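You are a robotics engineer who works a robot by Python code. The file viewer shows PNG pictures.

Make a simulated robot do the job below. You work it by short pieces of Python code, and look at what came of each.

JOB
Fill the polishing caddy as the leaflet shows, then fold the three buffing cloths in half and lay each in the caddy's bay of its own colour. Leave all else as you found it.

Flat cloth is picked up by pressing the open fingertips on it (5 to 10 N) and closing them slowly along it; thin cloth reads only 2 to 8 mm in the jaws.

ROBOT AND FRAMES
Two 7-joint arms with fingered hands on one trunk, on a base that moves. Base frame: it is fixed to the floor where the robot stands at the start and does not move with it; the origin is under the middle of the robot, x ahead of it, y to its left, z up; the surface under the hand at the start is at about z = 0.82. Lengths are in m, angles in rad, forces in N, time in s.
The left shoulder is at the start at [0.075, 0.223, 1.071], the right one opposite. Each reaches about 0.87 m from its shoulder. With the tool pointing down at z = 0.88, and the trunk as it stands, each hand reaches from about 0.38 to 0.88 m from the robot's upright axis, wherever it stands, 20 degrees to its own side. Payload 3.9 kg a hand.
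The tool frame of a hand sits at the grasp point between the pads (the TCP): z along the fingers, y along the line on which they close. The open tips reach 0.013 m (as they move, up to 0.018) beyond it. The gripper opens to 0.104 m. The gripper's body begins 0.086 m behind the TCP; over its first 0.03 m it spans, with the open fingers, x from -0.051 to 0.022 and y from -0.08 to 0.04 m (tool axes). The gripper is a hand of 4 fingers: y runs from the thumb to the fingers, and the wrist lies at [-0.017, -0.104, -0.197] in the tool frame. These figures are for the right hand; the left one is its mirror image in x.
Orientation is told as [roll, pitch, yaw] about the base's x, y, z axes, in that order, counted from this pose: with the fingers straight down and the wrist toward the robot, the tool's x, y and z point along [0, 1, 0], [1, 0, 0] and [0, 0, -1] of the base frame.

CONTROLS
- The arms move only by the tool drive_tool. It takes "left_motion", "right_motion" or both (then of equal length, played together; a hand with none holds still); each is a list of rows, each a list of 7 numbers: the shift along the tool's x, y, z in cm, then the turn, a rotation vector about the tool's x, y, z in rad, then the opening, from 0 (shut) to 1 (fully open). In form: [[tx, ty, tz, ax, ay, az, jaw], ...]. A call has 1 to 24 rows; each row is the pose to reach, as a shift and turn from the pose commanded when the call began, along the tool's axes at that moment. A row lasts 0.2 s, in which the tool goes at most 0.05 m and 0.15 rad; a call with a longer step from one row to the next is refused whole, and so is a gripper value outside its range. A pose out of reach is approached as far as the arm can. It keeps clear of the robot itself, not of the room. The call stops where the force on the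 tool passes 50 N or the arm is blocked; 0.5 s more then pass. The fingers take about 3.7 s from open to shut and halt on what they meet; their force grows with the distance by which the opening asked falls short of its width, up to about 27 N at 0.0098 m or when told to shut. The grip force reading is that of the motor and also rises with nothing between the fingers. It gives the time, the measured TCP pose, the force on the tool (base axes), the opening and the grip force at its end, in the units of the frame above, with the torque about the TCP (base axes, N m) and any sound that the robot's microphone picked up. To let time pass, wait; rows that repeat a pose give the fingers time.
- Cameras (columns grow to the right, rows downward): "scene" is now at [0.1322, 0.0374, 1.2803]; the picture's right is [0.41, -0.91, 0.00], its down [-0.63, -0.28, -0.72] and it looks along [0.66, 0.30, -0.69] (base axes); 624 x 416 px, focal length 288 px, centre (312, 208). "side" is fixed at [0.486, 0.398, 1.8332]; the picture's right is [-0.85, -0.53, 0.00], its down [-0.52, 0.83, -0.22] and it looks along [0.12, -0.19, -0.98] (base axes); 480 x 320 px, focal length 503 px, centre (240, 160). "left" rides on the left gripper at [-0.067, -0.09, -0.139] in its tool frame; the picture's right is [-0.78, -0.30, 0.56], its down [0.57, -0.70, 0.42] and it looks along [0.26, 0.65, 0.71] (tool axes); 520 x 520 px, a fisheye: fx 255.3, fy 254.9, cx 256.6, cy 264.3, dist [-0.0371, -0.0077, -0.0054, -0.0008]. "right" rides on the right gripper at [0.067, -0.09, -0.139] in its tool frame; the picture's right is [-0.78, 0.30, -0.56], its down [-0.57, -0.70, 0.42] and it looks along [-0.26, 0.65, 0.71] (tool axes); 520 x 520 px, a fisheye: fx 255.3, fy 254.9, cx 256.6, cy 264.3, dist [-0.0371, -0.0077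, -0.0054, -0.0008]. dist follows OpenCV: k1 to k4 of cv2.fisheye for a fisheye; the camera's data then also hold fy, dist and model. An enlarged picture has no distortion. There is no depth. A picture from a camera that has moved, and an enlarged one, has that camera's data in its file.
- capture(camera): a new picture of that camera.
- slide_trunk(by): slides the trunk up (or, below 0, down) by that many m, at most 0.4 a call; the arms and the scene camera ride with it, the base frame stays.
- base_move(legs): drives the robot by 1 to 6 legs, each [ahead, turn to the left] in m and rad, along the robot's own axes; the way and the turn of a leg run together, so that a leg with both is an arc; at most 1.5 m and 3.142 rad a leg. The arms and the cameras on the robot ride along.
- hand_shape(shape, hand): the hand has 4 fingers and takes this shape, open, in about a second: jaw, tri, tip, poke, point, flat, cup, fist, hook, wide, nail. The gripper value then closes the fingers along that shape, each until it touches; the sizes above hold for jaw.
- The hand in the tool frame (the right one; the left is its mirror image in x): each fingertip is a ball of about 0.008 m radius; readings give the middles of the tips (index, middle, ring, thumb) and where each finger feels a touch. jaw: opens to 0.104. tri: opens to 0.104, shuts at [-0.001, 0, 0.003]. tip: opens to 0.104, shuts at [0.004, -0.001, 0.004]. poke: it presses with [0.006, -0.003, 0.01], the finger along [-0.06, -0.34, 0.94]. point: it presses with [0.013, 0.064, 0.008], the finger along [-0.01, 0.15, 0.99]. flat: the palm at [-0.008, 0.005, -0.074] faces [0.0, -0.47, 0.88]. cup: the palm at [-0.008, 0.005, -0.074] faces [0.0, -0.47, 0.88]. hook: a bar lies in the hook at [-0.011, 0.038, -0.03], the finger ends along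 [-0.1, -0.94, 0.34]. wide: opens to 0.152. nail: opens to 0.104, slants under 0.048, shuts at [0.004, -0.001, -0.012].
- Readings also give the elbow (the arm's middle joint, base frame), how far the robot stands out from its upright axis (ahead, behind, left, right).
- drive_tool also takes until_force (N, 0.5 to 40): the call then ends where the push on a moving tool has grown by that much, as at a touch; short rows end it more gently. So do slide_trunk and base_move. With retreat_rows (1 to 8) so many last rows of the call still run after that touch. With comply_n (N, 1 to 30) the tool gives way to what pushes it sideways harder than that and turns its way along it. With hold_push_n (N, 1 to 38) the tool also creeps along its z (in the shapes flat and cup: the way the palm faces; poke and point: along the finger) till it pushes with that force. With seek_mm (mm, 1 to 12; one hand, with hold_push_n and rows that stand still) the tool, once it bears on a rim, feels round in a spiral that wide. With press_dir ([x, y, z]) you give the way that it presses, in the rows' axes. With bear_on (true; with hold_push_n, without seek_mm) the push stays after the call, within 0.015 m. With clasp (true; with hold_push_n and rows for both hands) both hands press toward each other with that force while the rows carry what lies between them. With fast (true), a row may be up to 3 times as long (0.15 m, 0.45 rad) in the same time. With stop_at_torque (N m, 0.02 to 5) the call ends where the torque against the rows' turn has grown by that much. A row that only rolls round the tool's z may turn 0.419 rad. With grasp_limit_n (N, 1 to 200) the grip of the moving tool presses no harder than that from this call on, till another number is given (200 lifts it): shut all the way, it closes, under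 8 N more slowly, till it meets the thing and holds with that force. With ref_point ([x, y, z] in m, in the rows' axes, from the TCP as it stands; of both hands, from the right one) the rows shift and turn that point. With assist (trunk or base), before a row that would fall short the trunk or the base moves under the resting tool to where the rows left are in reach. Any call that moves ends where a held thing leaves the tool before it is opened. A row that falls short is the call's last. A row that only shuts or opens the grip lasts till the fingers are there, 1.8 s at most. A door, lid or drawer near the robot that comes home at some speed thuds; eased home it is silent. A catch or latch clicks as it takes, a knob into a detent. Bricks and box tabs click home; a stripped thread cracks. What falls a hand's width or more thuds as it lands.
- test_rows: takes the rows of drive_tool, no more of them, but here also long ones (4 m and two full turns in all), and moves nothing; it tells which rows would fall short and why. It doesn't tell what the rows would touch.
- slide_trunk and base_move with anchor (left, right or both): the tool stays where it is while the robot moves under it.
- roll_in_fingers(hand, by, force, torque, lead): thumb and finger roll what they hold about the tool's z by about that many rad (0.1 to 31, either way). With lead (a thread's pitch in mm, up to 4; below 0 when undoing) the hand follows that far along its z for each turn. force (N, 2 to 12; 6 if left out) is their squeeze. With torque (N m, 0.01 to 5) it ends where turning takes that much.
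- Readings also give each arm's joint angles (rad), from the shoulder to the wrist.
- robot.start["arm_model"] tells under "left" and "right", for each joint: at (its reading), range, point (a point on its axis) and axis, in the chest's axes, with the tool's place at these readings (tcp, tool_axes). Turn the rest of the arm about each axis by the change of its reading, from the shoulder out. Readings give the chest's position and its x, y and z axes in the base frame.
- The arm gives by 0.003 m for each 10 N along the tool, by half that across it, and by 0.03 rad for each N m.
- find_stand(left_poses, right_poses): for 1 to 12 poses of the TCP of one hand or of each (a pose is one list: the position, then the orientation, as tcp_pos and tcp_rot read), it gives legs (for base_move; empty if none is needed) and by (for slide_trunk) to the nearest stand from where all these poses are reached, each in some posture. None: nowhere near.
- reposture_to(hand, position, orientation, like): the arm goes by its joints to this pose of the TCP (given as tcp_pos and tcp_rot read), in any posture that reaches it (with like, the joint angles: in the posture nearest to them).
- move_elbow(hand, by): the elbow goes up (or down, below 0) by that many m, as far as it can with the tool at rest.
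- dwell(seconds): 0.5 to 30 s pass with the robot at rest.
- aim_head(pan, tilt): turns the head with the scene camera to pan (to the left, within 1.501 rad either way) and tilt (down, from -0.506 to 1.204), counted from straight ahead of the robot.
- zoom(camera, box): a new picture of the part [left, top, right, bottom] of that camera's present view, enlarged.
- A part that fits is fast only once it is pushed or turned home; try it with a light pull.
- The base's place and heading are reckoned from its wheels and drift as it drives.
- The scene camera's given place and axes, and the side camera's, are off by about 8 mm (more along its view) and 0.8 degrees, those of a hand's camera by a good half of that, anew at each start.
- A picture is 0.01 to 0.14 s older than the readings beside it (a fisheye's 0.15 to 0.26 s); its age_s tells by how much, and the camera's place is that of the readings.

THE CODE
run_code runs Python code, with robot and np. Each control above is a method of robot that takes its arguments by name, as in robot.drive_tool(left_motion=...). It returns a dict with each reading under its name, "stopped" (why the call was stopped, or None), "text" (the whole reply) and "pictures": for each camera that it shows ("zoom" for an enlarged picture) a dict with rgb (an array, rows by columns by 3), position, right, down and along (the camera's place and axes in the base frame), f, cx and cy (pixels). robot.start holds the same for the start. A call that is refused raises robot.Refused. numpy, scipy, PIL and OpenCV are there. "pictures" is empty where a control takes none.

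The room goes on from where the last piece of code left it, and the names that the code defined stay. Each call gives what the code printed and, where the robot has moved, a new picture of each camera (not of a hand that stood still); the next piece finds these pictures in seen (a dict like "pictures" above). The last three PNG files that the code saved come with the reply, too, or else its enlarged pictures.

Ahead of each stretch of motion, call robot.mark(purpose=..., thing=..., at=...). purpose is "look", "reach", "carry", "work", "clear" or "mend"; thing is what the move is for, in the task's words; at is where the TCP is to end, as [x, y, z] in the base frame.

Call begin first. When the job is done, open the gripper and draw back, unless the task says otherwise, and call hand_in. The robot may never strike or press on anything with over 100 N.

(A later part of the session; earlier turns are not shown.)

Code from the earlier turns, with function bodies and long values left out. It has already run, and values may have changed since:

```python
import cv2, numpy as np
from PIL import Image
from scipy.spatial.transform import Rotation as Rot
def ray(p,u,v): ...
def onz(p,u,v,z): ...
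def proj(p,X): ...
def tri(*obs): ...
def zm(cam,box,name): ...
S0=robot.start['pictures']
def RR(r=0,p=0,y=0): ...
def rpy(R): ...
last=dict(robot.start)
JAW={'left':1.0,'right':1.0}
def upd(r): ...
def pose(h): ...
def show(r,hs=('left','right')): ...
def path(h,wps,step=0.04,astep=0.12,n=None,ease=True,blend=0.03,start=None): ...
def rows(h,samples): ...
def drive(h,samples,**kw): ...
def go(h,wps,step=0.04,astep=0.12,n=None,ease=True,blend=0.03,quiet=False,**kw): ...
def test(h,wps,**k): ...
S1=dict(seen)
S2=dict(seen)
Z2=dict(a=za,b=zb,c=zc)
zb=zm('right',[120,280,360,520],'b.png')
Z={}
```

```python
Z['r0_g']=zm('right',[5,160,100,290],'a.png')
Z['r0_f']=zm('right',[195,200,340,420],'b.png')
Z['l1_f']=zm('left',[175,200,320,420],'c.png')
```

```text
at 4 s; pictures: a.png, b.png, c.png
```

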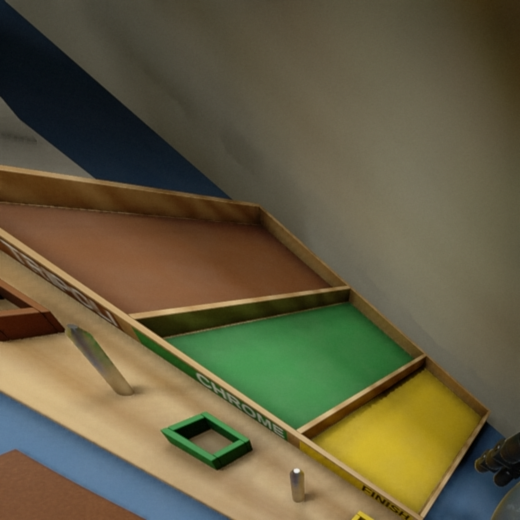

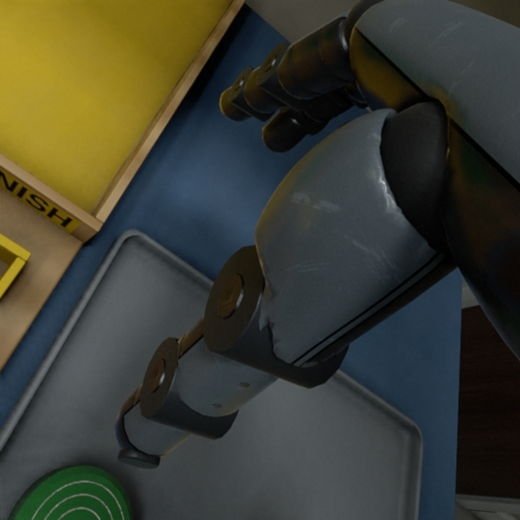

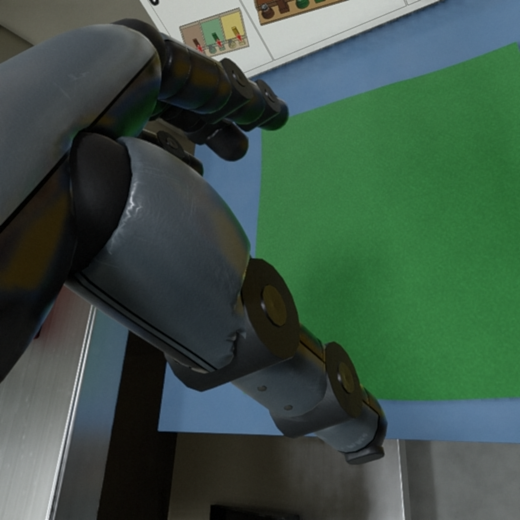

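```python
from scipy.optimize import least_squares
PICS={}; OBS=[]
def addobs(name,pic,group,post,d,sig=1.5):
    PICS[name]=({k:v for k,v in pic.items() if k!='rgb'},group,post)
    global OBS
    OBS=[o for o in OBS if not(o[0]==name and o[1] in d)]
    for k,uv in d.items(): OBS.append((name,k,np.array(uv,float),sig))
addobs('sc2_y',Z['sc2_y'],'scene','s2',dict(PY=(105,129),PYb=(184,256),YFL=(331,143),YFR=(452,113),YNR=(465,176),YNL=(340,208),plNR=(558,257),bFR=(507,351)),2)
addobs('sc2_g',Z['sc2_g'],'scene','s2',dict(PG=(241,94),PGb=(341,185),GFL=(466,95),GFR=(568,69),GNR=(565,121),GNL=(458,151),BFL=(25,208),BFR=(143,177),BNR=(127,237),BNL=(2,270),bFL=(359,323),yFR=(263,357)),2)
addobs('sd_y',Z['sd_y'],'side','sd',dict(PY=(189.5,189),PYb=(181,227),YFR=(264,49),YNR=(318,82),YNL=(274,146),YFL=(218,112),plNR=(378,95),bFR=(399,165)))
addobs('sd_g',Z['sd_g'],'side','sd',dict(PG=(214,204.5),PGb=(217,226),GFR=(303,42),GNR=(357,78),GNL=(310,147),GFL=(255,110),bFL=(344,292)))
addobs('sd_b',Z['sd_b'],'side','sd',dict(PB=(165,192),PBb=(179,195),BFR=(258,27),BNR=(309,63),BNL=(265,127),BFL=(213,90),yFR=(436,63),plNL=(193,319)))
addobs('r0_y',Z['r0_y'],'right','r0',dict(PY=(191,82),PYb=(196,150),YFL=(347,182),YFR=(427,233),YNR=(379,299),YNL=(292,243),plNR=(374,389),bFR=(268,437)))
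addobs('r0_g',Z['r0_g'],'right','r0',dict(PG=(68,328),PGb=(124,389),GFL=(205,411),GFR=(251,441),GNR=(214,463),GNL=(162,431),PY=(297,470.5),bFL=(16,450)))
addobs('l1_b',Z['l1_b'],'left','l1',dict(PB=(162,408),PBb=(160,449),PG=(402,294),PGb=(361,366),BFL=(215,405),BFR=(265,383),BNR=(283,398),BNL=(228,420),yFR=(374,429),bFL=(432,407),plNL=(129,489)))
addobs('r0_t',Z['r0_t'],'right','r0',dict(Gbig=(254,82),Bsm=(297,332),Ybig=(434,446),C1=(469,190)))
addobs('sd_t',Z['sd_t'],'side','sd',dict(Gbig=(162,89),Bsm=(286,69),Bbig=(358,212),Ysm=(459,53),C2=(418,291),bFR=(96,182)))
addobs('sc2a',Z2['a'],'scene','s2',dict(Gbig=(174,212),Bsm=(417,302),C1=(566,96)))
addobs('sc2b',Z2['b'],'scene','s2',dict(Bbig=(231,174),Ysm=(544,66),C2=(220,348)))
addobs('sc2c',Z2['c'],'scene','s2',dict(Ybig=(268,172),Ysm=(357,318),Bsm=(86,201),C1=(194,51)))
addobs('sc0',S1['scene'],'scene','s0',dict(PB=(247,151),PG=(306.5,167),PY=(376.5,187),bFL=(298,211),bFR=(406,249),yFR=(283,206),Gbig=(458.5,262),Bsm=(501,314),Bbig=(441,358),Ybig=(573,351),plNR=(423,240)),1.0)
addobs('l0',S0['left'],'left','l0',dict(yFR=(364,308),bFL=(384,293),bFR=(495,207),PY=(431,168),PG=(339,236),PB=(242,301)),1.0)
CAL={};POST={};PT={}
def corr(p,g,post=None):
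    q=dict(p); M=np.array([p['right'],p['down'],p['along']]).T
    U,_,Vt=np.linalg.svd(M);M=U@Vt
    c=CAL.get(g,np.zeros(6)); e=POST.get(post,np.zeros(6))
    q['position']=np.array(p['position'])+M@c[:3]+e[:3]
    M2=Rot.from_rotvec(e[3:]).as_matrix()@M@Rot.from_rotvec(c[3:]).as_matrix()
    q['right'],q['down'],q['along']=M2.T
    return q
EXTRA=[]
def BA(verbose=True,names=None):
    groups=['scene','side','left','right']; posts=sorted({v[2] for v in PICS.values()})
    cnt={}
    for o in OBS: cnt.setdefault(o[1],set()).add(PICS[o[0]][2])
    pts=[k for k in cnt if len(cnt[k])>=2]
    obs=[o for o in OBS if o[1] in pts]
    for k in pts:
        if k not in PT: PT[k]=tri(*[(PICS[o[0]][0],*o[2]) for o in obs if o[1]==k])[0]
    x0=np.concatenate([CAL.get(g,np.zeros(6)) for g in groups]+[POST.get(p,np.zeros(6)) for p in posts]+[PT[k] for k in pts])
    pg={v[2]:v[1] for v in PICS.values()}
    def un(x):
        i=0
        for g in groups: CAL[g]=x[i:i+6].copy();i+=6
        for p in posts: POST[p]=x[i:i+6].copy();i+=6
        for k in pts: PT[k]=x[i:i+3].copy();i+=3
    def f(x):
        un(x);res=[]
        C={n:corr(*v) for n,v in PICS.items()}
        for n,k,uv,s in obs: res+=list((proj(C[n],PT[k])-uv)/s)
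        for g in groups:
            s=1 if g in('scene','side') else 0.55
            res+=list(CAL[g]/(s*np.array([.005,.005,.009,.009,.009,.009])))
        for p in posts:
            s=np.array([.002]*3+[.003]*3) if pg[p] in('left','right') else np.array([.0005]*3+[.001]*3)
            res+=list(POST[p]/s)
        for e in EXTRA: res+=list(np.atleast_1d(e()))
        return np.array(res)
    s=least_squares(f,x0,x_scale=0.005,loss='soft_l1',f_scale=2);res=f(s.x)
    if verbose:
        print('rms',np.sqrt(np.mean(res**2)))
        for g in groups: print(g,CAL[g])
        for p in posts: print(p,POST[p])
        for k in (names or pts): print(k,PT[k])
        for i,o in enumerate(obs):
            if np.abs(res[2*i:2*i+2]).max()>2: print('bad',o[0],o[1],res[2*i:2*i+2]*o[3])
EXTRA.append(lambda:[(PT[a][0]-PT[a+'b'][0])/.0005 for a in('PY','PG','PB')]+[(PT[a][1]-PT[a+'b'][1])/.0005 for a in('PY','PG','PB')]+[(PT['PY'][2]-PT[a][2])/.0005 for a in('PG','PB')]+[(PT['Gbig'][2]-PT[a][2])/.0005 for a in('Ybig','Bbig')]+[(PT['Ysm'][2]-PT['Bsm'][2])/.0005]+[(PT['YFL'][2]-PT[a+b][2])/.0007 for a in 'YGB' for b in('FL','FR','NL','NR')])
BA()
```

```text
rms 0.55287715170623
scene [-0.0041  0.0106 -0.0133 -0.0102 -0.005   0.0126]
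side [-0.0029  0.0017  0.0107 -0.     -0.0027 -0.0049]
left [-0.0013 -0.0008 -0.0008  0.0017 -0.0012 -0.0003]
right [ 0.0022  0.0008  0.0013  0.0059 -0.007   0.0051]
l0 [ 0.0009  0.0007 -0.001   0.0013 -0.0005  0.0008]
l1 [-0.0003 -0.0005  0.0017 -0.001  -0.0007 -0.0009]
r0 [ 0.0002 -0.0012  0.0003  0.0036 -0.0007  0.0007]
s0 [-0.     -0.      0.0001  0.0002 -0.     -0.0001]
s2 [-0.      0.0001 -0.0001  0.      0.0002  0.0001]
sd [ 0.      0.     -0.      0.     -0.      0.0001]
PY [0.5906 0.1051 0.8903]
PYb [0.5905 0.105  0.8276]
YFL [0.6044 0.0475 0.8461]
YFR [0.6024 0.0056 0.8461]
YNR [0.5688 0.0071 0.8463]
YNL [0.5713 0.0488 0.8464]
plNR [ 0.5415 -0.0135  0.8235]
bFR [0.5127 0.0118 0.817 ]
PG [0.5975 0.2697 0.8904]
PGb [0.5978 0.2695 0.8285]
GFL [0.6117 0.2119 0.846 ]
GFR [0.6099 0.1696 0.846 ]
GNR [0.5773 0.1709 0.846 ]
GNL [0.5787 0.2132 0.8459]
BFL [0.619  0.3764 0.8462]
BFR [0.6173 0.3345 0.8462]
BNR [0.5841 0.3354 0.846 ]
BNL [0.5855 0.3776 0.8462]
bFL [0.5274 0.2623 0.8175]
yFR [0.5257 0.2965 0.8184]
PB [0.6056 0.4335 0.8901]
PBb [0.6057 0.4335 0.8288]
plNL [0.5632 0.4837 0.828 ]
Gbig [ 0.5055 -0.0792  0.8384]
Bsm [ 0.4283 -0.1487  0.8363]
Ybig [ 0.4058 -0.241   0.8387]
C1 [ 0.4982 -0.2448  0.8409]
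Bbig [ 0.3221 -0.0703  0.8383]
Ysm [ 0.3145 -0.2368  0.8363]
C2 [ 0.2521 -0.0389  0.8354]
bad l0 PY [0.0112 4.0088]
at 4 s; pictures: none, as the robot has not moved
```

```python
def C(n): return corr(*PICS[n])
def cam(pic,g,post=None): return corr({k:v for k,v in pic.items() if k!='rgb'},g,post)
c_s0=cam(S1['scene'],'scene');c_s2=cam(S2['scene'],'scene');c_sd=cam(S2['side'],'side');c_l1=cam(S1['left'],'left','l1');c_l0=cam(S0['left'],'left','l0');c_r0=cam(S0['right'],'right','r0')
print('wall FR top',tri((C('sc2_y'),500,39),(C('r0_y'),499,207)))
print('wall FL top',tri((C('sd_b'),52,221),(C('l1_b'),107,434)))
print('back L top',tri((C('r0_g'),259,203),(c_s0,298,107),(c_l0,208,206)))
print('back R top',tri((C('r0_g'),489,411),(c_s0,453,140),(c_l0,364,97)))
print('div1 back',tri((C('r0_g'),350,286),(c_s0,342.5,117),(C('l1_b'),174,278)))
print('div2 back',tri((C('r0_g'),425,355),(c_s0,393.5,128),(C('l1_b'),327,178)))
print('leaf TR',tri((c_s0,249,44),(c_l1,319,38)),'leaf BR',tri((c_s0,232,166),(c_l1,392,180),(C('sd_b'),116,298)),'leaf TL',tri((c_s0,129,27),(c_l1,152,141)))
print('C3',tri((c_s0,522,211),(c_s2,285.5,140)),onz(c_s2,285.5,140,0.8354))
print('Gsm',onz(c_l0,380+433/6,40+318/6,0.833),'Bbar top',onz(c_l0,380+225/6,40+186/6,0.885),'Bbar bot',onz(c_l0,380+265/6,40+305/6,0.817))
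# shelf front edge
for u,v in[(0,62),(50,0)]: print('side shelf',[onz(c_sd,u,v,z) for z in(1.25,1.3,1.35)])
for u,v in[(0,320),(255,0)]: print('side shelf edge',[onz(c_sd,u,v,z) for z in(1.25,1.3,1.35)])
for u,v in[(300,2),(605,22)]: print('scene shelf edge',[ (lambda o,d:o+d*(x-o[0])/d[0])(*ray(c_s0,u,v)) for x in(.6,.65,.7)])
Z['sd_a']=zm('side',[60,20,300,280],'a.png')
Image.fromarray(S1['scene']['rgb'][0:180,200:624]).resize((1272,540),Image.BICUBIC).save('b.png')
```

```text
wall FR top (array([ 0.6312, -0.0176,  0.8486]), array([0.0006, 0.0006]))
wall FL top (array([0.6528, 0.4792, 0.8513]), array([0.0007, 0.0007]))
back L top (array([0.9465, 0.4661, 0.8461]), array([0.0032, 0.0025, 0.0045]))
back R top (array([ 0.9314, -0.0299,  0.8414]), array([0.0017, 0.0037, 0.003 ]))
div1 back (array([0.9297, 0.2976, 0.8508]), array([0.002 , 0.0012, 0.0021]))
div2 back (array([0.9211, 0.1354, 0.8509]), array([0.0005, 0.001 , 0.0006]))
leaf TR (array([0.7574, 0.4899, 1.0799]), array([0.0016, 0.0016])) leaf BR (array([0.6064, 0.4987, 0.8185]), array([0.0023, 0.0021, 0.0011])) leaf TL (array([0.7844, 0.9219, 1.0764]), array([0.0022, 0.0022]))
C3 (array([ 0.7216, -0.2027,  0.8189]), array([0.0014, 0.0014])) [ 0.6974 -0.1957  0.8354]
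Gsm [ 0.7669 -0.2269  0.833 ] Bbar top [ 0.845  -0.1858  0.885 ] Bbar bot [ 0.8492 -0.1913  0.817 ]
side shelf [array([0.8708, 0.3436, 1.25  ]), array([0.8374, 0.3485, 1.3   ]), array([0.8041, 0.3533, 1.35  ])]
side shelf [array([0.8695, 0.2443, 1.25  ]), array([0.8362, 0.2578, 1.3   ]), array([0.803 , 0.2713, 1.35  ])]
side shelf edge [array([0.6838, 0.5815, 1.25  ]), array([0.6668, 0.5656, 1.3   ]), array([0.6497, 0.5496, 1.35  ])]
side shelf edge [array([0.6517, 0.1072, 1.25  ]), array([0.6374, 0.1327, 1.3   ]), array([0.6232, 0.1582, 1.35  ])]
scene shelf edge [array([0.6   , 0.2722, 1.1985]), array([0.65  , 0.2968, 1.1901]), array([0.7   , 0.3213, 1.1816])]
scene shelf edge [array([ 0.6   , -0.1131,  1.1995]), array([ 0.65  , -0.1283,  1.1911]), array([ 0.7   , -0.1434,  1.1827])]
at 4 s; pictures: a.png, b.png
```

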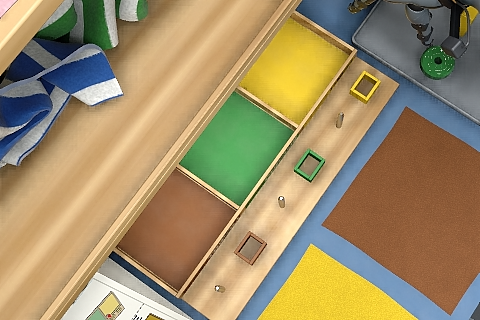

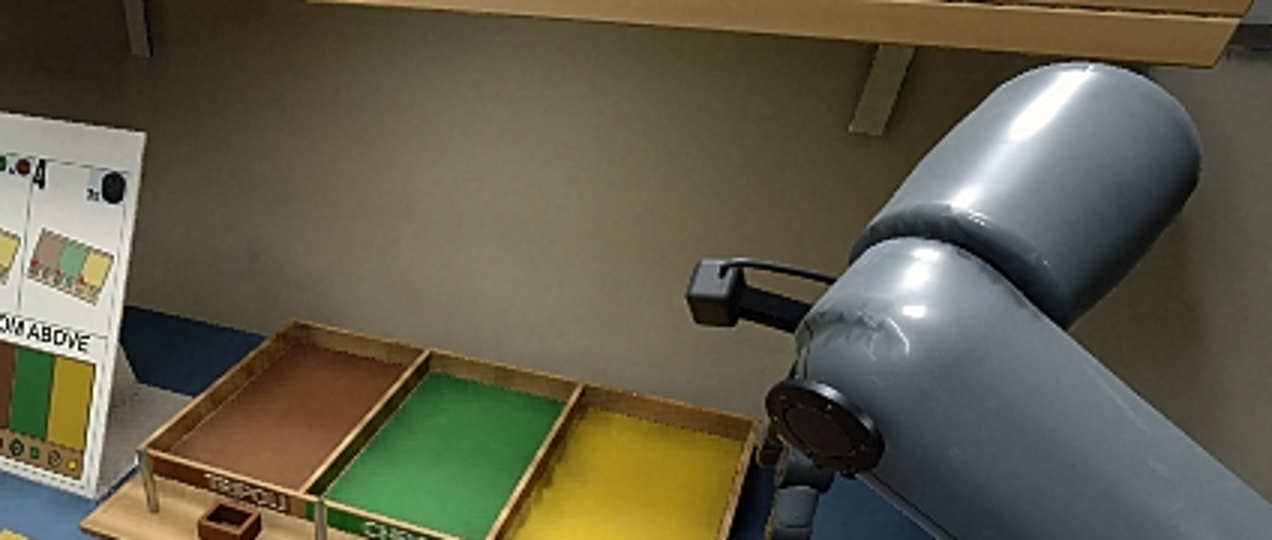

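```python
def tp(h,poses):
    s=[(np.array(p,float),R,0.7) for p,R in poses]
    t=robot.test_rows(**{h+'_motion':rows(h,s)})['text']
    return t.split('\n'+h+' fingertips')[0]
d=np.radians
for nm,p,ys in[('Ybig',[.406,-.241,.838],(0,30)),('PY',[.59,.105,.92],(30,50)),('PG',[.5975,.27,.92],(30,45,60)),('PG',[.5975,.27,.845],(30,45,60)),('Gsm',[.767,-.227,.835],(0,20)),('Bbar',[.847,-.188,.865],(0,20,-20)),('Gsock',[.594,.191,.87],(0,87)),('C2',[.252,-.039,.835],(0,45,90)),('Ysm',[.3145,-.237,.836],(0,30,60))]:
    for y in ys: print('R',nm,y,tp('right',[(p,RR(0,0,d(y)))]))
for nm,p,ys in[('Bbig',[.322,-.07,.838],(-30,-60,-90)),('Gbig',[.5055,-.079,.838],(-30,-60)),('Bsm',[.428,-.149,.836],(-40,-70)),('C2',[.252,-.039,.835],(-45,-90)),('PB',[.606,.434,.92],(0,-35)),('PG',[.5975,.27,.92],(0,-35))]:
    for y in ys: print('L',nm,y,tp('left',[([.45,.25,.95],RR(0,0,-.3)),(p,RR(0,0,d(y)))]))
```

```text
R Ybig 0 right hand would fall short: row 1 (row 1: the arm would meet the robot's body; short by 0.032 m and 0.0 rad; another posture of the arm reaches the last pose; with assist the robot looks for a place from which the rows are in reach)
R Ybig 30 right hand would fall short: row 1 (row 1: joint 4, 6 at its end (1 is at the shoulder); short by 0.029 m and 0.052 rad; another posture of the arm reaches the last pose; with assist the robot looks for a place from which the rows are in reach)
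R PY 30 every row is in reach
R PY 50 every row is in reach
R PG 30 every row is in reach
R PG 45 every row is in reach
R PG 60 every row is in reach
R PG 30 every row is in reach
R PG 45 every row is in reach
R PG 60 every row is in reach
R Gsm 0 every row is in reach
R Gsm 20 every row is in reach
R Bbar 0 right hand would fall short: row 1 (row 1: the arm is stretched; short by 0.01 m and 0.0 rad; no clear posture reaches the last pose from here; it does with the base 0.1 m ahead and 0.0 to the left; it does with the tool turned by [0.0, -0.524, 0.0] rad about the base axes; with assist the robot looks for a place from which the rows are in reach)
R Bbar 20 right hand would fall short: row 1 (row 1: the arm is stretched; short by 0.023 m and 0.017 rad; no clear posture reaches the last pose from here; it does with the base 0.1 m ahead and 0.0 to the left; it does with the tool turned by [0.175, -0.489, 0.0] rad about the base axes; with assist the robot looks for a place from which the rows are in reach)
R Bbar -20 right hand would fall short: row 1 (row 1: the arm is stretched; short by 0.015 m and 0.017 rad; no clear posture reaches the last pose from here; it does with the base 0.1 m ahead and 0.0 to the left; it does with the tool turned by [0.227, -0.471, 0.0] rad about the base axes; with assist the robot looks for a place from which the rows are in reach)
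R Gsock 0 every row is in reach
R Gsock 87 every row is in reach
R C2 0 right hand would fall short: row 1 (row 1: joint 4, 6 at its end (1 is at the shoulder); short by 0.186 m and 0.0 rad; the last pose is in reach with the trunk moved by -0.2 m; with assist the robot looks for a place from which the rows are in reach)
R C2 45 right hand would fall short: row 1 (row 1: joint 4, 6 at its end (1 is at the shoulder); short by 0.167 m and 0.349 rad; the last pose is in reach with the trunk moved by 0.15 m; with assist the robot looks for a place from which the rows are in reach)
R C2 90 right hand would fall short: row 1 (row 1: joint 4, 6 at its end (1 is at the shoulder); short by 0.157 m and 0.663 rad; another posture of the arm reaches the last pose; with assist the robot looks for a place from which the rows are in reach)
R Ysm 0 right hand would fall short: row 1 (row 1: joint 4, 6 at its end (1 is at the shoulder); short by 0.182 m and 0.0 rad; the last pose is in reach with the trunk moved by 0.15 m; with assist the robot looks for a place from which the rows are in reach)
R Ysm 30 right hand would fall short: row 1 (row 1: joint 4, 6 at its end (1 is at the shoulder); short by 0.172 m and 0.244 rad; the last pose is in reach with the trunk moved by 0.05 m; with assist the robot looks for a place from which the rows are in reach)
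R Ysm 60 right hand would fall short: row 1 (row 1: joint 4, 6 at its end (1 is at the shoulder); short by 0.164 m and 0.471 rad; another posture of the arm reaches the last pose; with assist the robot looks for a place from which the rows are in reach)
L Bbig -30 left hand would fall short: row 2 (row 2: joint 1, 4 at its end (1 is at the shoulder); short by 0.341 m and 0.209 rad; another posture of the arm reaches the last pose; with assist the robot looks for a place from which the rows are in reach)
L Bbig -60 left hand would fall short: row 2 (row 2: joint 1, 4 at its end (1 is at the shoulder); short by 0.339 m and 0.681 rad; another posture of the arm reaches the last pose; with assist the robot looks for a place from which the rows are in reach)
L Bbig -90 left hand would fall short: row 2 (row 2: joint 1, 4 at its end (1 is at the shoulder); short by 0.332 m and 1.169 rad; another posture of the arm reaches the last pose; with assist the robot looks for a place from which the rows are in reach)
L Gbig -30 left hand would fall short: row 2 (row 2: joint 1, 2 at its end (1 is at the shoulder); short by 0.135 m and 0.087 rad; another posture of the arm reaches the last pose; with assist the robot looks for a place from which the rows are in reach)
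L Gbig -60 left hand would fall short: row 2 (row 2: joint 1, 2 at its end (1 is at the shoulder); short by 0.126 m and 0.279 rad; another posture of the arm reaches the last pose; with assist the robot looks for a place from which the rows are in reach)
L Bsm -40 left hand would fall short: row 2 (row 2: joint 1, 2 at its end (1 is at the shoulder); short by 0.175 m and 0.175 rad; another posture of the arm reaches the last pose; with assist the robot looks for a place from which the rows are in reach)
L Bsm -70 left hand would fall short: row 2 (row 2: joint 1, 2 at its end (1 is at the shoulder); short by 0.164 m and 0.367 rad; another posture of the arm reaches the last pose; with assist the robot looks for a place from which the rows are in reach)
L C2 -45 left hand would fall short: row 2 (row 2: joint 1, 4 at its end (1 is at the shoulder); short by 0.354 m and 0.454 rad; the last pose is in reach with the trunk moved by 0.15 m; with assist the robot looks for a place from which the rows are in reach)
L C2 -90 left hand would fall short: row 2 (row 2: joint 1, 4 at its end (1 is at the shoulder); short by 0.349 m and 1.204 rad; another posture of the arm reaches the last pose; with assist the robot looks for a place from which the rows are in reach)
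L PB 0 every row is in reach
L PB -35 every row is in reach
L PG 0 every row is in reach
L PG -35 every row is in reach
at 4 s; pictures: scene, side
```

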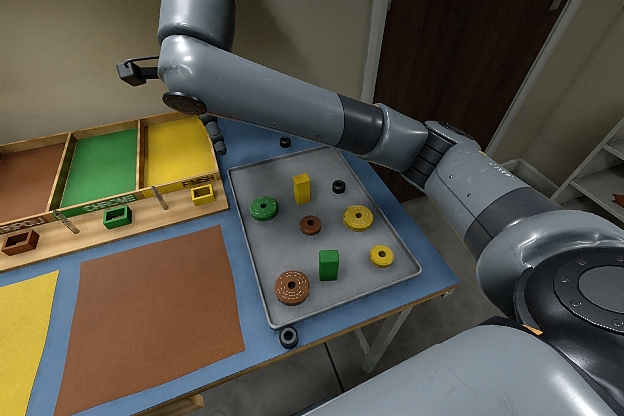

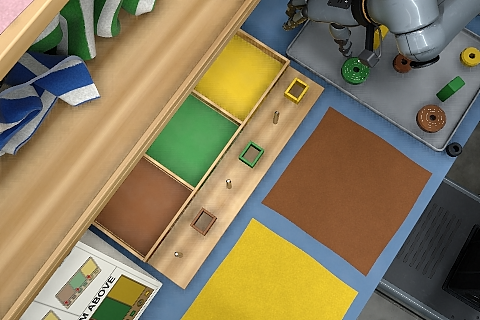

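```python
AM=robot.start['arm_model']
class Arm:
    def __init__(s,h):
        m=AM[h];s.h=h;s.q0=np.array(m['at']);s.rng=np.array(m['range']);s.pt=np.array(m['point']);s.ax=np.array(m['axis']);s.ax/=np.linalg.norm(s.ax,axis=1)[:,None]
        s.p0=np.array(m['tcp']);M=np.array(m['tool_axes']).T;U,_,Vt=np.linalg.svd(M);s.R0=U@Vt
        s.K=[np.array([[0,-a[2],a[1]],[a[2],0,-a[0]],[-a[1],a[0],0]]) for a in s.ax]
    def fk(s,q):
        R=np.eye(3);t=np.zeros(3);P=[];A=[]
        for i in range(7):
            P.append(R@s.pt[i]+t);A.append(R@s.ax[i]);a=q[i]-s.q0[i];K=s.K[i]
            Ri=np.eye(3)+np.sin(a)*K+(1-np.cos(a))*K@K
            t=R@(s.pt[i]-Ri@s.pt[i])+t;R=R@Ri
        return R@s.p0+t,R@s.R0,np.array(P),np.array(A)
    def ik(s,p,R,q,it=60,k0=0.05):
        q=np.array(q,float);mid=s.rng.mean(1);half=(s.rng[:,1]-s.rng[:,0])/2
        for i in range(it):
            pp,Rr,P,A=s.fk(q)
            e=np.concatenate([p-pp,0.3*cv2.Rodrigues(R@Rr.T)[0].ravel()])
            J=np.vstack([np.cross(A,pp-P).T,0.3*A.T])
            Ji=J.T@np.linalg.inv(J@J.T+1e-4*np.eye(6))
            g=-((q-mid)/half)**7/half
            dq=Ji@e+(np.eye(7)-Ji@J)@g*(k0*10 if i<it-6 else 0)
            dq*=min(1,0.3/max(np.abs(dq).max(),1e-9))
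            q=np.clip(q+dq,s.rng[:,0]+.02,s.rng[:,1]-.02)
        pp,Rr,P,A=s.fk(q)
        err=np.linalg.norm(p-pp)+0.3*np.linalg.norm(cv2.Rodrigues(R@Rr.T)[0])
        return q,err,np.minimum(q-s.rng[:,0],s.rng[:,1]-q),P
ARM={h:Arm(h) for h in('left','right')}
def toch(p,R,base=(0,0,0),zc=1.07):
    B=Rot.from_euler('z',base[2]).as_matrix()
    return B.T@(np.array(p)-np.array([base[0],base[1],zc])),B.T@R
for h in ARM:
    a=ARM[h];p,R,P,A=a.fk(np.array(last[h+'_joint angles']));print(h,p+np.array(last['chest position']),last[h+'_tcp_pos'],np.linalg.norm(np.diff(P,axis=0),axis=1))
import time
T={'Ybig':[.406,-.241,.838],'Gbig':[.5055,-.079,.838],'Bbig':[.322,-.07,.838],'Ysm':[.3145,-.237,.836],'Bsm':[.428,-.149,.836],'Gsm':[.767,-.227,.835],'C1':[.498,-.245,.838],'C2':[.252,-.039,.835],'C3':[.70,-.196,.835],'Gbar':[.335,-.155,.87],'Ybar':[.51,-.165,.87],'Bbar':[.847,-.188,.865],'PY':[.59,.105,.84],'PG':[.5975,.27,.84],'PB':[.606,.434,.84]}
def best(h,p,base,zc,yaws):
    out=[]
    for y in yaws:
        pc,Rc=toch(p,RR(0,0,d(y)),base,zc)
        q,e,m,P=ARM[h].ik(pc,Rc,ARM[h].q0,it=40)
        out.append('%4.2f'%m.min() if e<.002 else ' -- ')
    return ' '.join(out)
t0=time.time()
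for zc in(1.07,1.2,1.3):
    print('zc',zc,' right yaws -30,0,30,60,90 | left 30,0,-30,-60,-90')
    for k,p in T.items(): print('%5s'%k,best('right',p,(0,0,0),zc,(-30,0,30,60,90)),' | ',best('left',p,(0,0,0),zc,(30,0,-30,-60,-90)))
print(time.time()-t0)
```

```text
left [0.3299 0.6599 1.0299] [0.3306, 0.6599, 1.0302] [0.0695 0.0868 0.2046 0.1131 0.2398 0.055 ]
right [ 0.5955 -0.0372  0.9744] [0.5952, -0.0365, 0.9738] [0.0695 0.0868 0.2046 0.1131 0.2398 0.055 ]
zc 1.07  right yaws -30,0,30,60,90 | left 30,0,-30,-60,-90
 Ybig  --   --   --  0.06 0.24  |  0.31 0.47 0.59 0.64 0.65
 Gbig 0.25 0.20 0.21 0.31 0.51  |  0.40 0.45 0.45 0.51 0.68
 Bbig  --   --   --   --   --   |  0.11  --  0.03  --  0.06
  Ysm  --   --   --   --   --   |  0.27 0.42 0.46 0.43 0.49
  Bsm  --   --   --  0.04 0.22  |  0.44 0.43 0.41 0.42 0.54
  Gsm 0.66 0.89 0.95  --   --   |   --   --   --   --   -- 
   C1 0.12 0.11 0.19 0.36 0.58  |  0.27 0.46 0.57 0.62 0.58
   C2  --   --   --   --   --   |   --  0.18  --   --   -- 
   C3 0.52 0.78 0.92 0.79 0.48  |   --  0.14 0.37  --   -- 
 Gbar  --   --   --   --   --   |  0.26 0.28 0.19 0.19 0.27
 Ybar 0.14 0.12 0.17 0.32 0.54  |  0.43 0.48 0.66 0.70 0.80
 Bbar  --   --   --   --   --   |   --   --   --   --   -- 
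   PY 0.36 0.52 0.75 0.88 0.80  |  0.38 0.47 0.50 0.64 0.64
   PG  --  0.23 0.39 0.42  --   |  0.48 0.48 0.58 0.71 0.50
   PB  --   --   --   --   --   |  0.68 0.74 0.77 0.56 0.29
zc 1.2  right yaws -30,0,30,60,90 | left 30,0,-30,-60,-90
 Ybig 0.12 0.07 0.11 0.19 0.37  |  0.15 0.33 0.48 0.56 0.57
 Gbig 0.29 0.42 0.40 0.47 0.65  |  0.23 0.50 0.66 0.68 0.84
 Bbig 0.23 0.08  --   --  0.04  |   --  0.25 0.27 0.21 0.25
  Ysm  --   --  0.04  --  0.10  |  0.11 0.23 0.43 0.55 0.58
  Bsm 0.22 0.15 0.14 0.20 0.36  |  0.19 0.36 0.64 0.62 0.71
  Gsm 0.86 0.96 0.76  --   --   |   --   --   --   --   -- 
   C1 0.34 0.31 0.35 0.49 0.71  |  0.08 0.31 0.45 0.52 0.48
   C2 0.29 0.09  --   --   --   |  0.35 0.32 0.16 0.07 0.07
   C3 0.72 1.02 1.16 0.98  --   |   --   --   --   --   -- 
 Gbar 0.06  --   --   --   --   |  0.20 0.15 0.41 0.37 0.41
 Ybar 0.34 0.29 0.31 0.42 0.63  |  0.32 0.49 0.70 0.75 0.71
 Bbar  --   --   --   --   --   |   --   --   --   --   -- 
   PY 0.41 0.67 0.77 0.81 0.72  |  0.42 0.67 0.68 0.80 0.75
   PG  --   --  0.23 0.23  --   |  0.63 0.66 0.73 0.85 0.59
   PB  --   --   --   --   --   |  0.85 0.90 0.94 0.67  -- 
zc 1.3  right yaws -30,0,30,60,90 | left 30,0,-30,-60,-90
 Ybig 0.38 0.36 0.38 0.40 0.57  |   --  0.22 0.39 0.48 0.47
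 Gbig 0.47 0.68 0.65 0.69 0.87  |  0.39 0.66 0.77 0.82 0.78
 Bbig 0.31 0.33 0.28 0.25 0.28  |  0.28 0.51 0.53 0.46 0.48
  Ysm 0.24 0.24 0.28 0.23 0.31  |   --  0.21 0.39 0.49 0.52
  Bsm 0.49 0.43 0.42 0.44 0.57  |  0.28 0.50 0.64 0.71 0.70
  Gsm 0.32 0.45  --   --   --   |   --   --   --   --   -- 
   C1 0.60 0.57 0.59 0.69 0.92  |   --  0.15 0.33 0.39 0.31
   C2 0.35 0.34 0.26 0.21 0.18  |  0.40 0.55 0.42 0.32 0.31
   C3 0.87 0.99 1.04 0.42  --   |   --   --   --   --   -- 
 Gbar 0.24 0.16 0.14 0.13 0.21  |  0.07 0.34 0.64 0.60 0.62
 Ybar 0.53 0.52 0.53 0.61 0.81  |  0.29 0.47 0.60 0.65 0.61
 Bbar  --   --   --   --   --   |   --   --   --   --   -- 
   PY 0.34 0.54 0.66 0.70 0.54  |  0.62 0.93 0.92 1.03 0.85
   PG  --   --   --   --   --   |  0.82 0.91 0.96 0.98 0.66
   PB  --   --   --   --   --   |  1.06 1.14 1.10 0.63  -- 
3.418043851852417
at 4 s; pictures: none, as the robot has not moved
```

```python
robot.mark(purpose='reach',thing='large yellow wheel',at=[0.406,-0.241,0.84])
r=upd(robot.slide_trunk(by=0.21,anchor='both')); show(r)
r=upd(robot.hand_shape(shape='tri',hand='right')); JAW['right']=1.0
print(r['right_fingertips'])
r=upd(robot.aim_head(pan=0.12,tilt=0.95))
print(r['chest position'],r['right_joint angles'],r['left_joint angles'],r['right_elbow'],r['left_elbow'])
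for nm,p,ys in[('Ybig',[.406,-.241,.838],(0,30,45)),('PY',[.59,.105,.84],(30,50)),('Ysm',[.3145,-.237,.836],(0,30,60))]:
    for y in ys: print('R',nm,y,tp('right',[(np.array(p)+[0,0,.09],RR(0,0,d(y))),(p,RR(0,0,d(y)))]))
for nm,p,ys in[('Bbig',[.322,-.07,.838],(0,-30,-60)),('Gbig',[.5055,-.079,.838],(-30,-60)),('Bsm',[.428,-.149,.836],(-40,-70)),('C2',[.252,-.039,.835],(0,-45,-90))]:
    for y in ys: print('L',nm,y,tp('left',[([.5,.25,.95],RR(0,0,-.3)),(np.array(p)+[0,0,.09],RR(0,0,d(y))),(p,RR(0,0,d(y)))]))
```

```text
t 7.5 stopped: None
  left pos [0.3296, 0.6598, 1.0288] rot [0.0, 0.0, 0.347] F [-0.2, 0.1, -0.1] T [0.0, -0.03, -0.01] gap 0.1037 gf 0.0
  right pos [0.5947, -0.0365, 0.9729] rot [-0.009, 0.004, 0.001] F [-0.1, -0.1, -0.1] T [0.01, -0.02, 0.0] gap 0.1037 gf 0.0
[[0.0128, 0.0595, 0.0031], [-0.0114, 0.0599, 0.004], [-0.0299, -0.0078, -0.0506], [-0.0001, -0.0599, 0.001]]
[0.0005, 0.0002, 1.278] [0.801, 0.623, -1.028, 1.833, 0.401, -1.419, 1.222] [-0.408, 0.73, 0.86, 1.927, 0.965, -1.396, -0.089] [0.2981, -0.341, 1.127] [-0.021, 0.4281, 1.0918]
R Ybig 0 every row is in reach
R Ybig 30 every row is in reach
R Ybig 45 every row is in reach
R PY 30 every row is in reach
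R PY 50 every row is in reach
R Ysm 0 right hand would fall short: row 1 (row 1: the arm would meet the robot's body; short by 0.057 m and 0.0 rad; another posture of the arm reaches the last pose; with assist the robot looks for a place from which the rows are in reach)
R Ysm 30 every row is in reach
R Ysm 60 right hand would fall short: row 1 (row 1: joint 3, 4 at its end (1 is at the shoulder); short by 0.021 m and 0.07 rad; another posture of the arm reaches the last pose; with assist the robot looks for a place from which the rows are in reach)
L Bbig 0 every row is in reach
L Bbig -30 every row is in reach
L Bbig -60 every row is in reach
L Gbig -30 left hand would fall short: row 2, 3 (row 2: the arm would meet the other arm; short by 0.056 m and 0.035 rad; another posture of the arm reaches the last pose; with assist the robot looks for a place from which the rows are in reach)
L Gbig -60 left hand would fall short: row 2, 3 (row 2: the arm would meet the other arm; short by 0.065 m and 0.14 rad; another posture of the arm reaches the last pose; with assist the robot looks for a place from which the rows are in reach)
L Bsm -40 left hand would fall short: row 2, 3 (row 2: the arm would meet the other arm; short by 0.076 m and 0.087 rad; another posture of the arm reaches the last pose; with assist the robot looks for a place from which the rows are in reach)
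L Bsm -70 left hand would fall short: row 2, 3 (row 2: the arm would meet the other arm; short by 0.087 m and 0.209 rad; another posture of the arm reaches the last pose; with assist the robot looks for a place from which the rows are in reach)
L C2 0 left hand would fall short: row 2, 3 (row 2: the arm would meet the robot's body; short by 0.095 m and 0.07 rad; another posture of the arm reaches the last pose; with assist the robot looks for a place from which the rows are in reach)
L C2 -45 left hand would fall short: row 2, 3 (row 2: the arm would meet the robot's body; short by 0.119 m and 0.157 rad; another posture of the arm reaches the last pose; with assist the robot looks for a place from which the rows are in reach)
L C2 -90 every row is in reach
at 10 s; pictures: scene, side
```

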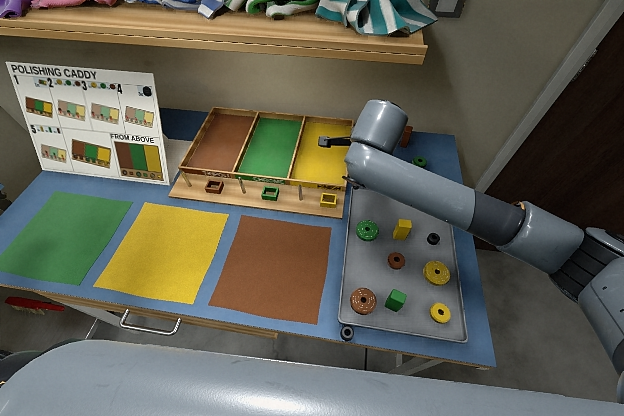

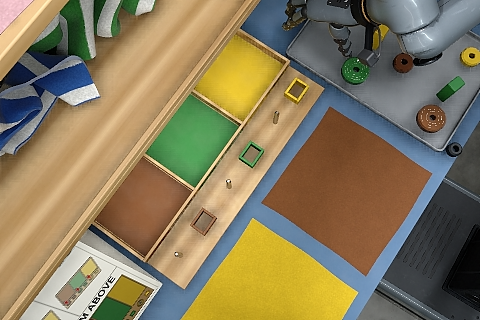

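```python
S3=dict(seen)
Z['s3_a']=zm('scene',[345,210,459,290],'a.png')
Z['s3_b']=zm('scene',[330,270,459,350],'b.png')
Z['s3_c']=zm('scene',[385,115,460,175],'c.png')
```

```text
at 10 s; pictures: a.png, b.png, c.png
```

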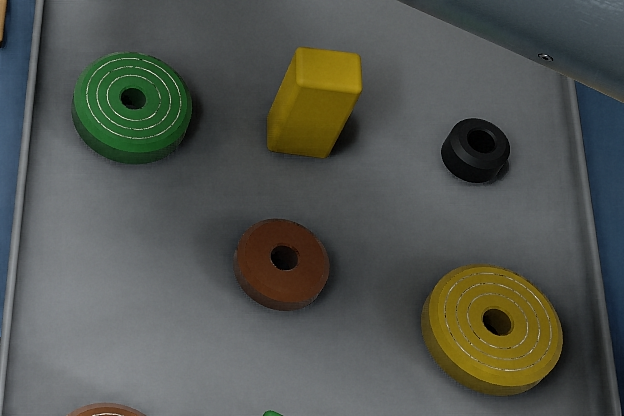

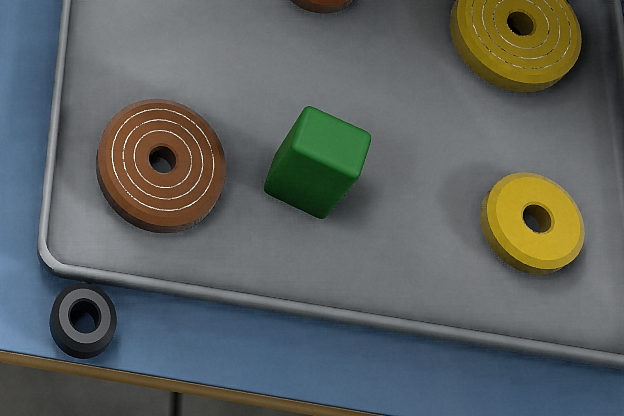

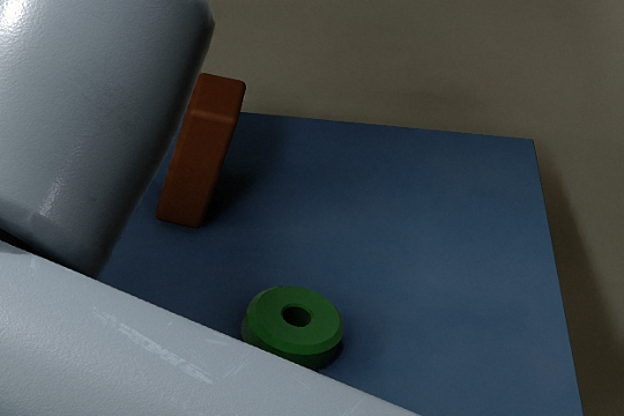

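```python
Z['s3_d']=zm('scene',[160,155,265,225],'a.png')
Z['s3_e']=zm('scene',[250,165,355,235],'b.png')
Z['sd_u']=zm('side',[360,0,480,100],'c.png')
```

```text
at 10 s; pictures: a.png, b.png, c.png
```

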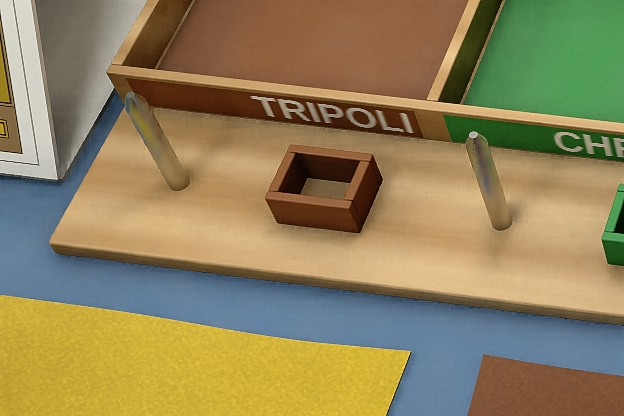

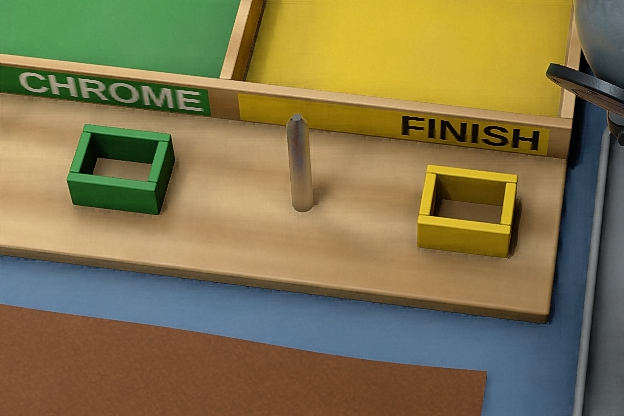

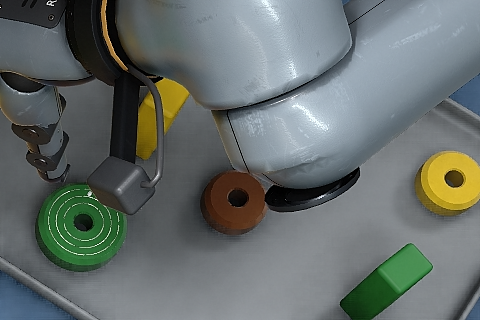

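```python
addobs('s3_a',Z['s3_a'],'scene','s3',dict(Gbig=(133,98.5),Bsm=(284,258),Ybig=(497.5,322),C1=(481,141),YbarT=(329,70)))
addobs('s3_b',Z['s3_b'],'scene','s3',dict(Bbig=(162.5,159),Ysm=(537.5,218),C2=(85,316),Ybig=(520,24),GbarT=(332,141)))
addobs('s3_c',Z['s3_c'],'scene','s3',dict(Gsm=(296,315),BbarT=(217,96)),2)
addobs('s3_d',Z['s3_d'],'scene','s3',dict(PB=(130,95),PBb=(178,181),PG=(473.5,135),PGb=(501,221),BFL=(290,145),BFR=(374,153),BNR=(354,201),BNL=(265,194),yFR=(410,351),bFL=(484,354),plNL=(50,241)),2)
addobs('s3_e',Z['s3_e'],'scene','s3',dict(PY=(297,117),PYb=(302,203),GFL=(84,124),GFR=(171,134),GNR=(156,184),GNL=(67,174),YFL=(428,165),YFR=(518,174),YNR=(511,227),YNL=(417,216),bFR=(486,372),plNR=(549,311)),2)
addobs('sd_u',Z['sd_u'],'side','sd',dict(Gbig=(83,222),Bsm=(237.5,197),Ysm=(454.5,178.5),GbarT=(406,268)))
addobs('sc2a',Z2['a'],'scene','s2',dict(YbarT=(372,69)))
addobs('sc2b',Z2['b'],'scene','s2',dict(GbarT=(361,72)))
addobs('l0',S0['left'],'left','l0',dict(Gsm=(380+433/6,40+318/6),BbarT=(380+225/6,40+186/6)),1.0)
BA()
Z['s3_a_c']=C('s3_a')
# wheel radius
for n,k,e in[('s3_a','Ybig',[(433,322),(563,330)]),('s3_a','Bsm',[(238,256),(330,262)]),('s3_b','C2',[(52,316),(117,318)]),('s3_b','C2',[(70,316),(101,317)]),('s3_a','Ybig',[(482,320),(513,324)])]:
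    print(k,[np.linalg.norm((onz(C(n),*u,PT[k][2]-0.001)-PT[k])[:2]) for u in e])
```

```text
rms 0.5932933759677591
scene [-0.0029  0.0105 -0.0135 -0.0095 -0.006   0.0132]
side [-0.0035  0.0011  0.0079  0.0001 -0.0033 -0.004 ]
left [-0.002  -0.0008 -0.001   0.0021 -0.0018 -0.0012]
right [ 0.0028  0.0006  0.0016  0.0064 -0.0066  0.0058]
l0 [ 0.001   0.0005 -0.0008  0.001  -0.0008  0.0009]
l1 [-0.0005 -0.0002  0.0018 -0.0009 -0.0006 -0.0007]
r0 [ 0.0004 -0.0013  0.0004  0.0038 -0.0009  0.0006]
s0 [-0.0001 -0.0001  0.0001  0.0001  0.0001 -0.0002]
s2 [-0.0001  0.     -0.0001  0.0002  0.0001 -0.0003]
s3 [ 0.0002  0.0001 -0.0001 -0.     -0.0002  0.0005]
sd [ 0.      0.     -0.      0.     -0.      0.0001]
PY [0.5918 0.1048 0.8901]
PYb [0.5917 0.1047 0.8271]
YFL [0.6055 0.047  0.8461]
YFR [0.6036 0.005  0.846 ]
YNR [0.5701 0.0064 0.8464]
YNL [0.5726 0.0484 0.8464]
plNR [ 0.5426 -0.0141  0.8236]
bFR [0.5137 0.0113 0.8165]
PG [0.5989 0.2698 0.8902]
PGb [0.5991 0.2697 0.828 ]
GFL [0.613  0.2119 0.8459]
GFR [0.6112 0.1695 0.8459]
GNR [0.5788 0.1708 0.8461]
GNL [0.5803 0.2132 0.846 ]
BFL [0.6203 0.3769 0.8461]
BFR [0.6189 0.3347 0.8461]
BNR [0.5861 0.3355 0.846 ]
BNL [0.5872 0.3782 0.8463]
bFL [0.5286 0.2625 0.8172]
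yFR [0.5267 0.2968 0.818 ]
PB [0.6068 0.4344 0.8899]
PBb [0.6069 0.4344 0.8279]
plNL [0.5649 0.4845 0.8262]
Gbig [ 0.5066 -0.0801  0.8377]
Bsm [ 0.429  -0.1498  0.8357]
Ybig [ 0.4063 -0.2421  0.8379]
C1 [ 0.4989 -0.246   0.8402]
Bbig [ 0.3225 -0.0715  0.8376]
Ysm [ 0.3148 -0.2381  0.8356]
C2 [ 0.252  -0.0398  0.8348]
YbarT [ 0.501  -0.1628  0.8863]
GbarT [ 0.3223 -0.1371  0.8851]
Gsm [ 0.7799 -0.243   0.8244]
BbarT [ 0.8601 -0.2007  0.8777]
bad l0 PY [0.0948 4.1632]
bad s3_d BNR [-2.9284  4.7743]
bad s3_e YNR [-1.2355  4.8143]
Ybig [np.float64(0.028261893384667613), np.float64(0.028891426215912917)]
Bsm [np.float64(0.02088068919855532), np.float64(0.02113796500754545)]
C2 [np.float64(0.014020884089648498), np.float64(0.013958941361529668)]
C2 [np.float64(0.00626044827633737), np.float64(0.007089742480150861)]
Ybig [np.float64(0.006309894927409249), np.float64(0.007212505074011258)]
at 10 s; pictures: none, as the robot has not moved
```

```python
robot.mark(purpose='reach',thing='large yellow wheel',at=[0.406,-0.242,0.84])
Rk=RR(0,0,d(30))
r=go('right',[([0.43,-0.225,0.955],Rk,0.78),([0.4063,-0.2421,0.885],Rk,0.76)])
print(r['right_fingertips'],r['right_joint angles'])
def mark_img(pic,c,pts,name,scale=1):
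    im=pic['rgb'].copy()
    if scale!=1: im=cv2.resize(im,None,fx=scale,fy=scale,interpolation=cv2.INTER_CUBIC)
    for p in pts:
        u=proj(c,p)*scale
        cv2.drawMarker(im,(int(round(u[0])),int(round(u[1]))),(255,0,255),cv2.MARKER_CROSS,9,1)
    Image.fromarray(im).save(name)
def look(camn,X,half,name,pts=(),g=None):
    """zoom of camera around world point X"""
    g=g or camn
    base=robot.capture(camera=camn)['pictures'][camn]
    u=proj(cam(base,g),X);H,W=base['rgb'].shape[:2]
    hw=half*(W/H)
    box=[max(0,u[0]-hw),max(0,u[1]-half),min(W,u[0]+hw),min(H,u[1]+half)]
    z=robot.zoom(camera=camn,box=[int(round(b)) for b in box])['pictures']['zoom']
    c=cam(z,g)
    mark_img(z,c,pts,name)
    if len(pts): print(camn,name,[np.round(proj(c,p),1).tolist() for p in pts])
    return z
Z['r1']=look('right',PT['Ybig'],70,'a.png',[PT['Ybig']])
```

```text
t 12.2 stopped: None
  right pos [0.4053, -0.2416, 0.8845] rot [0.001, 0.0, 0.525] F [-0.1, -0.1, 0.3] T [-0.01, 0.0, 0.0] gap 0.081 gf 0.0
[[0.011, 0.0471, 0.0043], [-0.0117, 0.047, 0.0041], [-0.0299, -0.0068, -0.0539], [0.0001, -0.049, 0.0034]] [-0.028, 1.51, -0.803, 2.318, 0.356, -0.508, 0.827]
right a.png [[282.3, 221.9]]
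at 12 s; pictures: scene, right, side, a.png
```

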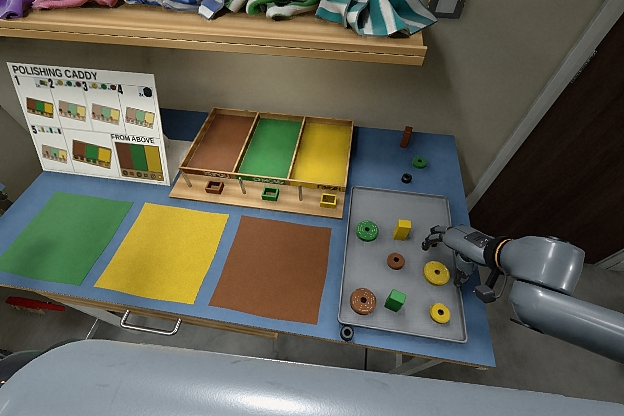

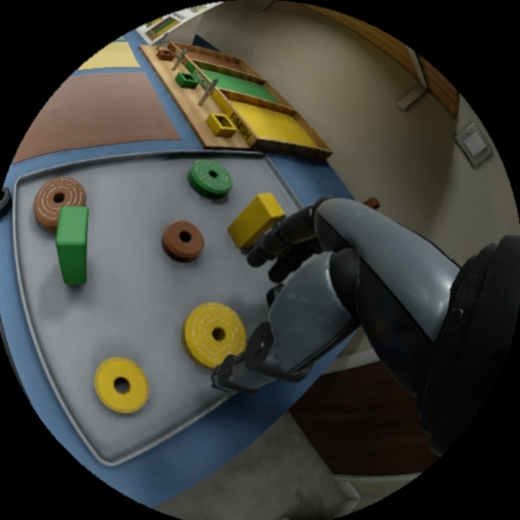

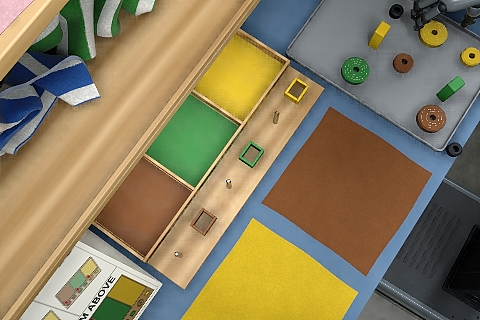

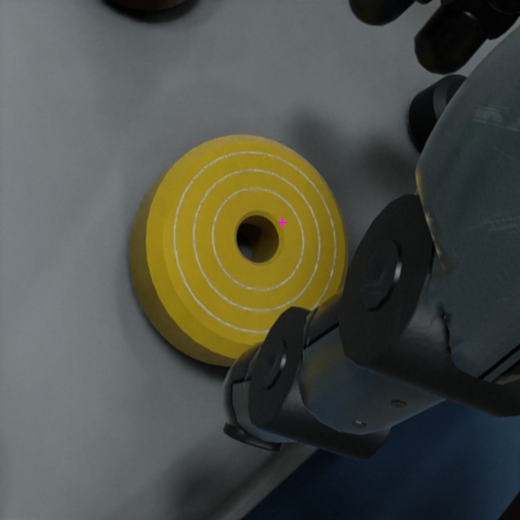

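```python
Z['r1b']=zm('right',[130,150,250,270],'a.png')
Z['r1c']=zm('right',[85,345,165,425],'b.png')
Z['r1d']=zm('right',[160,40,260,145],'c.png')
S4=dict(seen)
```

```text
at 12 s; pictures: a.png, b.png, c.png
```

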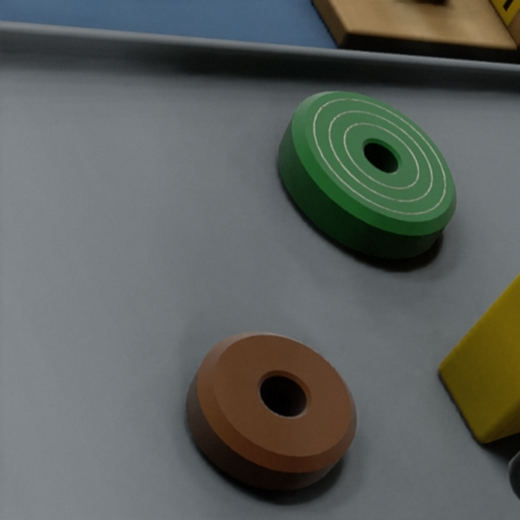

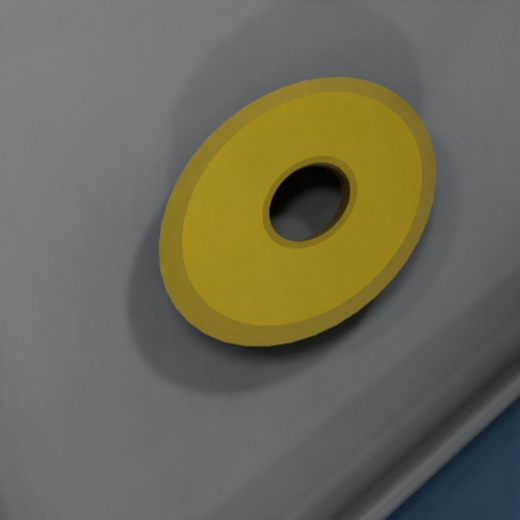

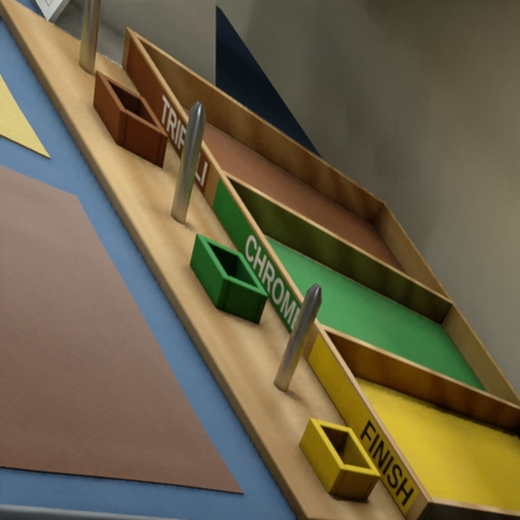

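```python
Z['s4_c']=zm('scene',[365,120,465,187],'a.png')
Z['s4_h']=zm('scene',[405,215,510,300],'b.png')
Z['sd_v']=zm('side',[360,0,480,80],'c.png')
```

```text
at 12 s; pictures: a.png, b.png, c.png
```

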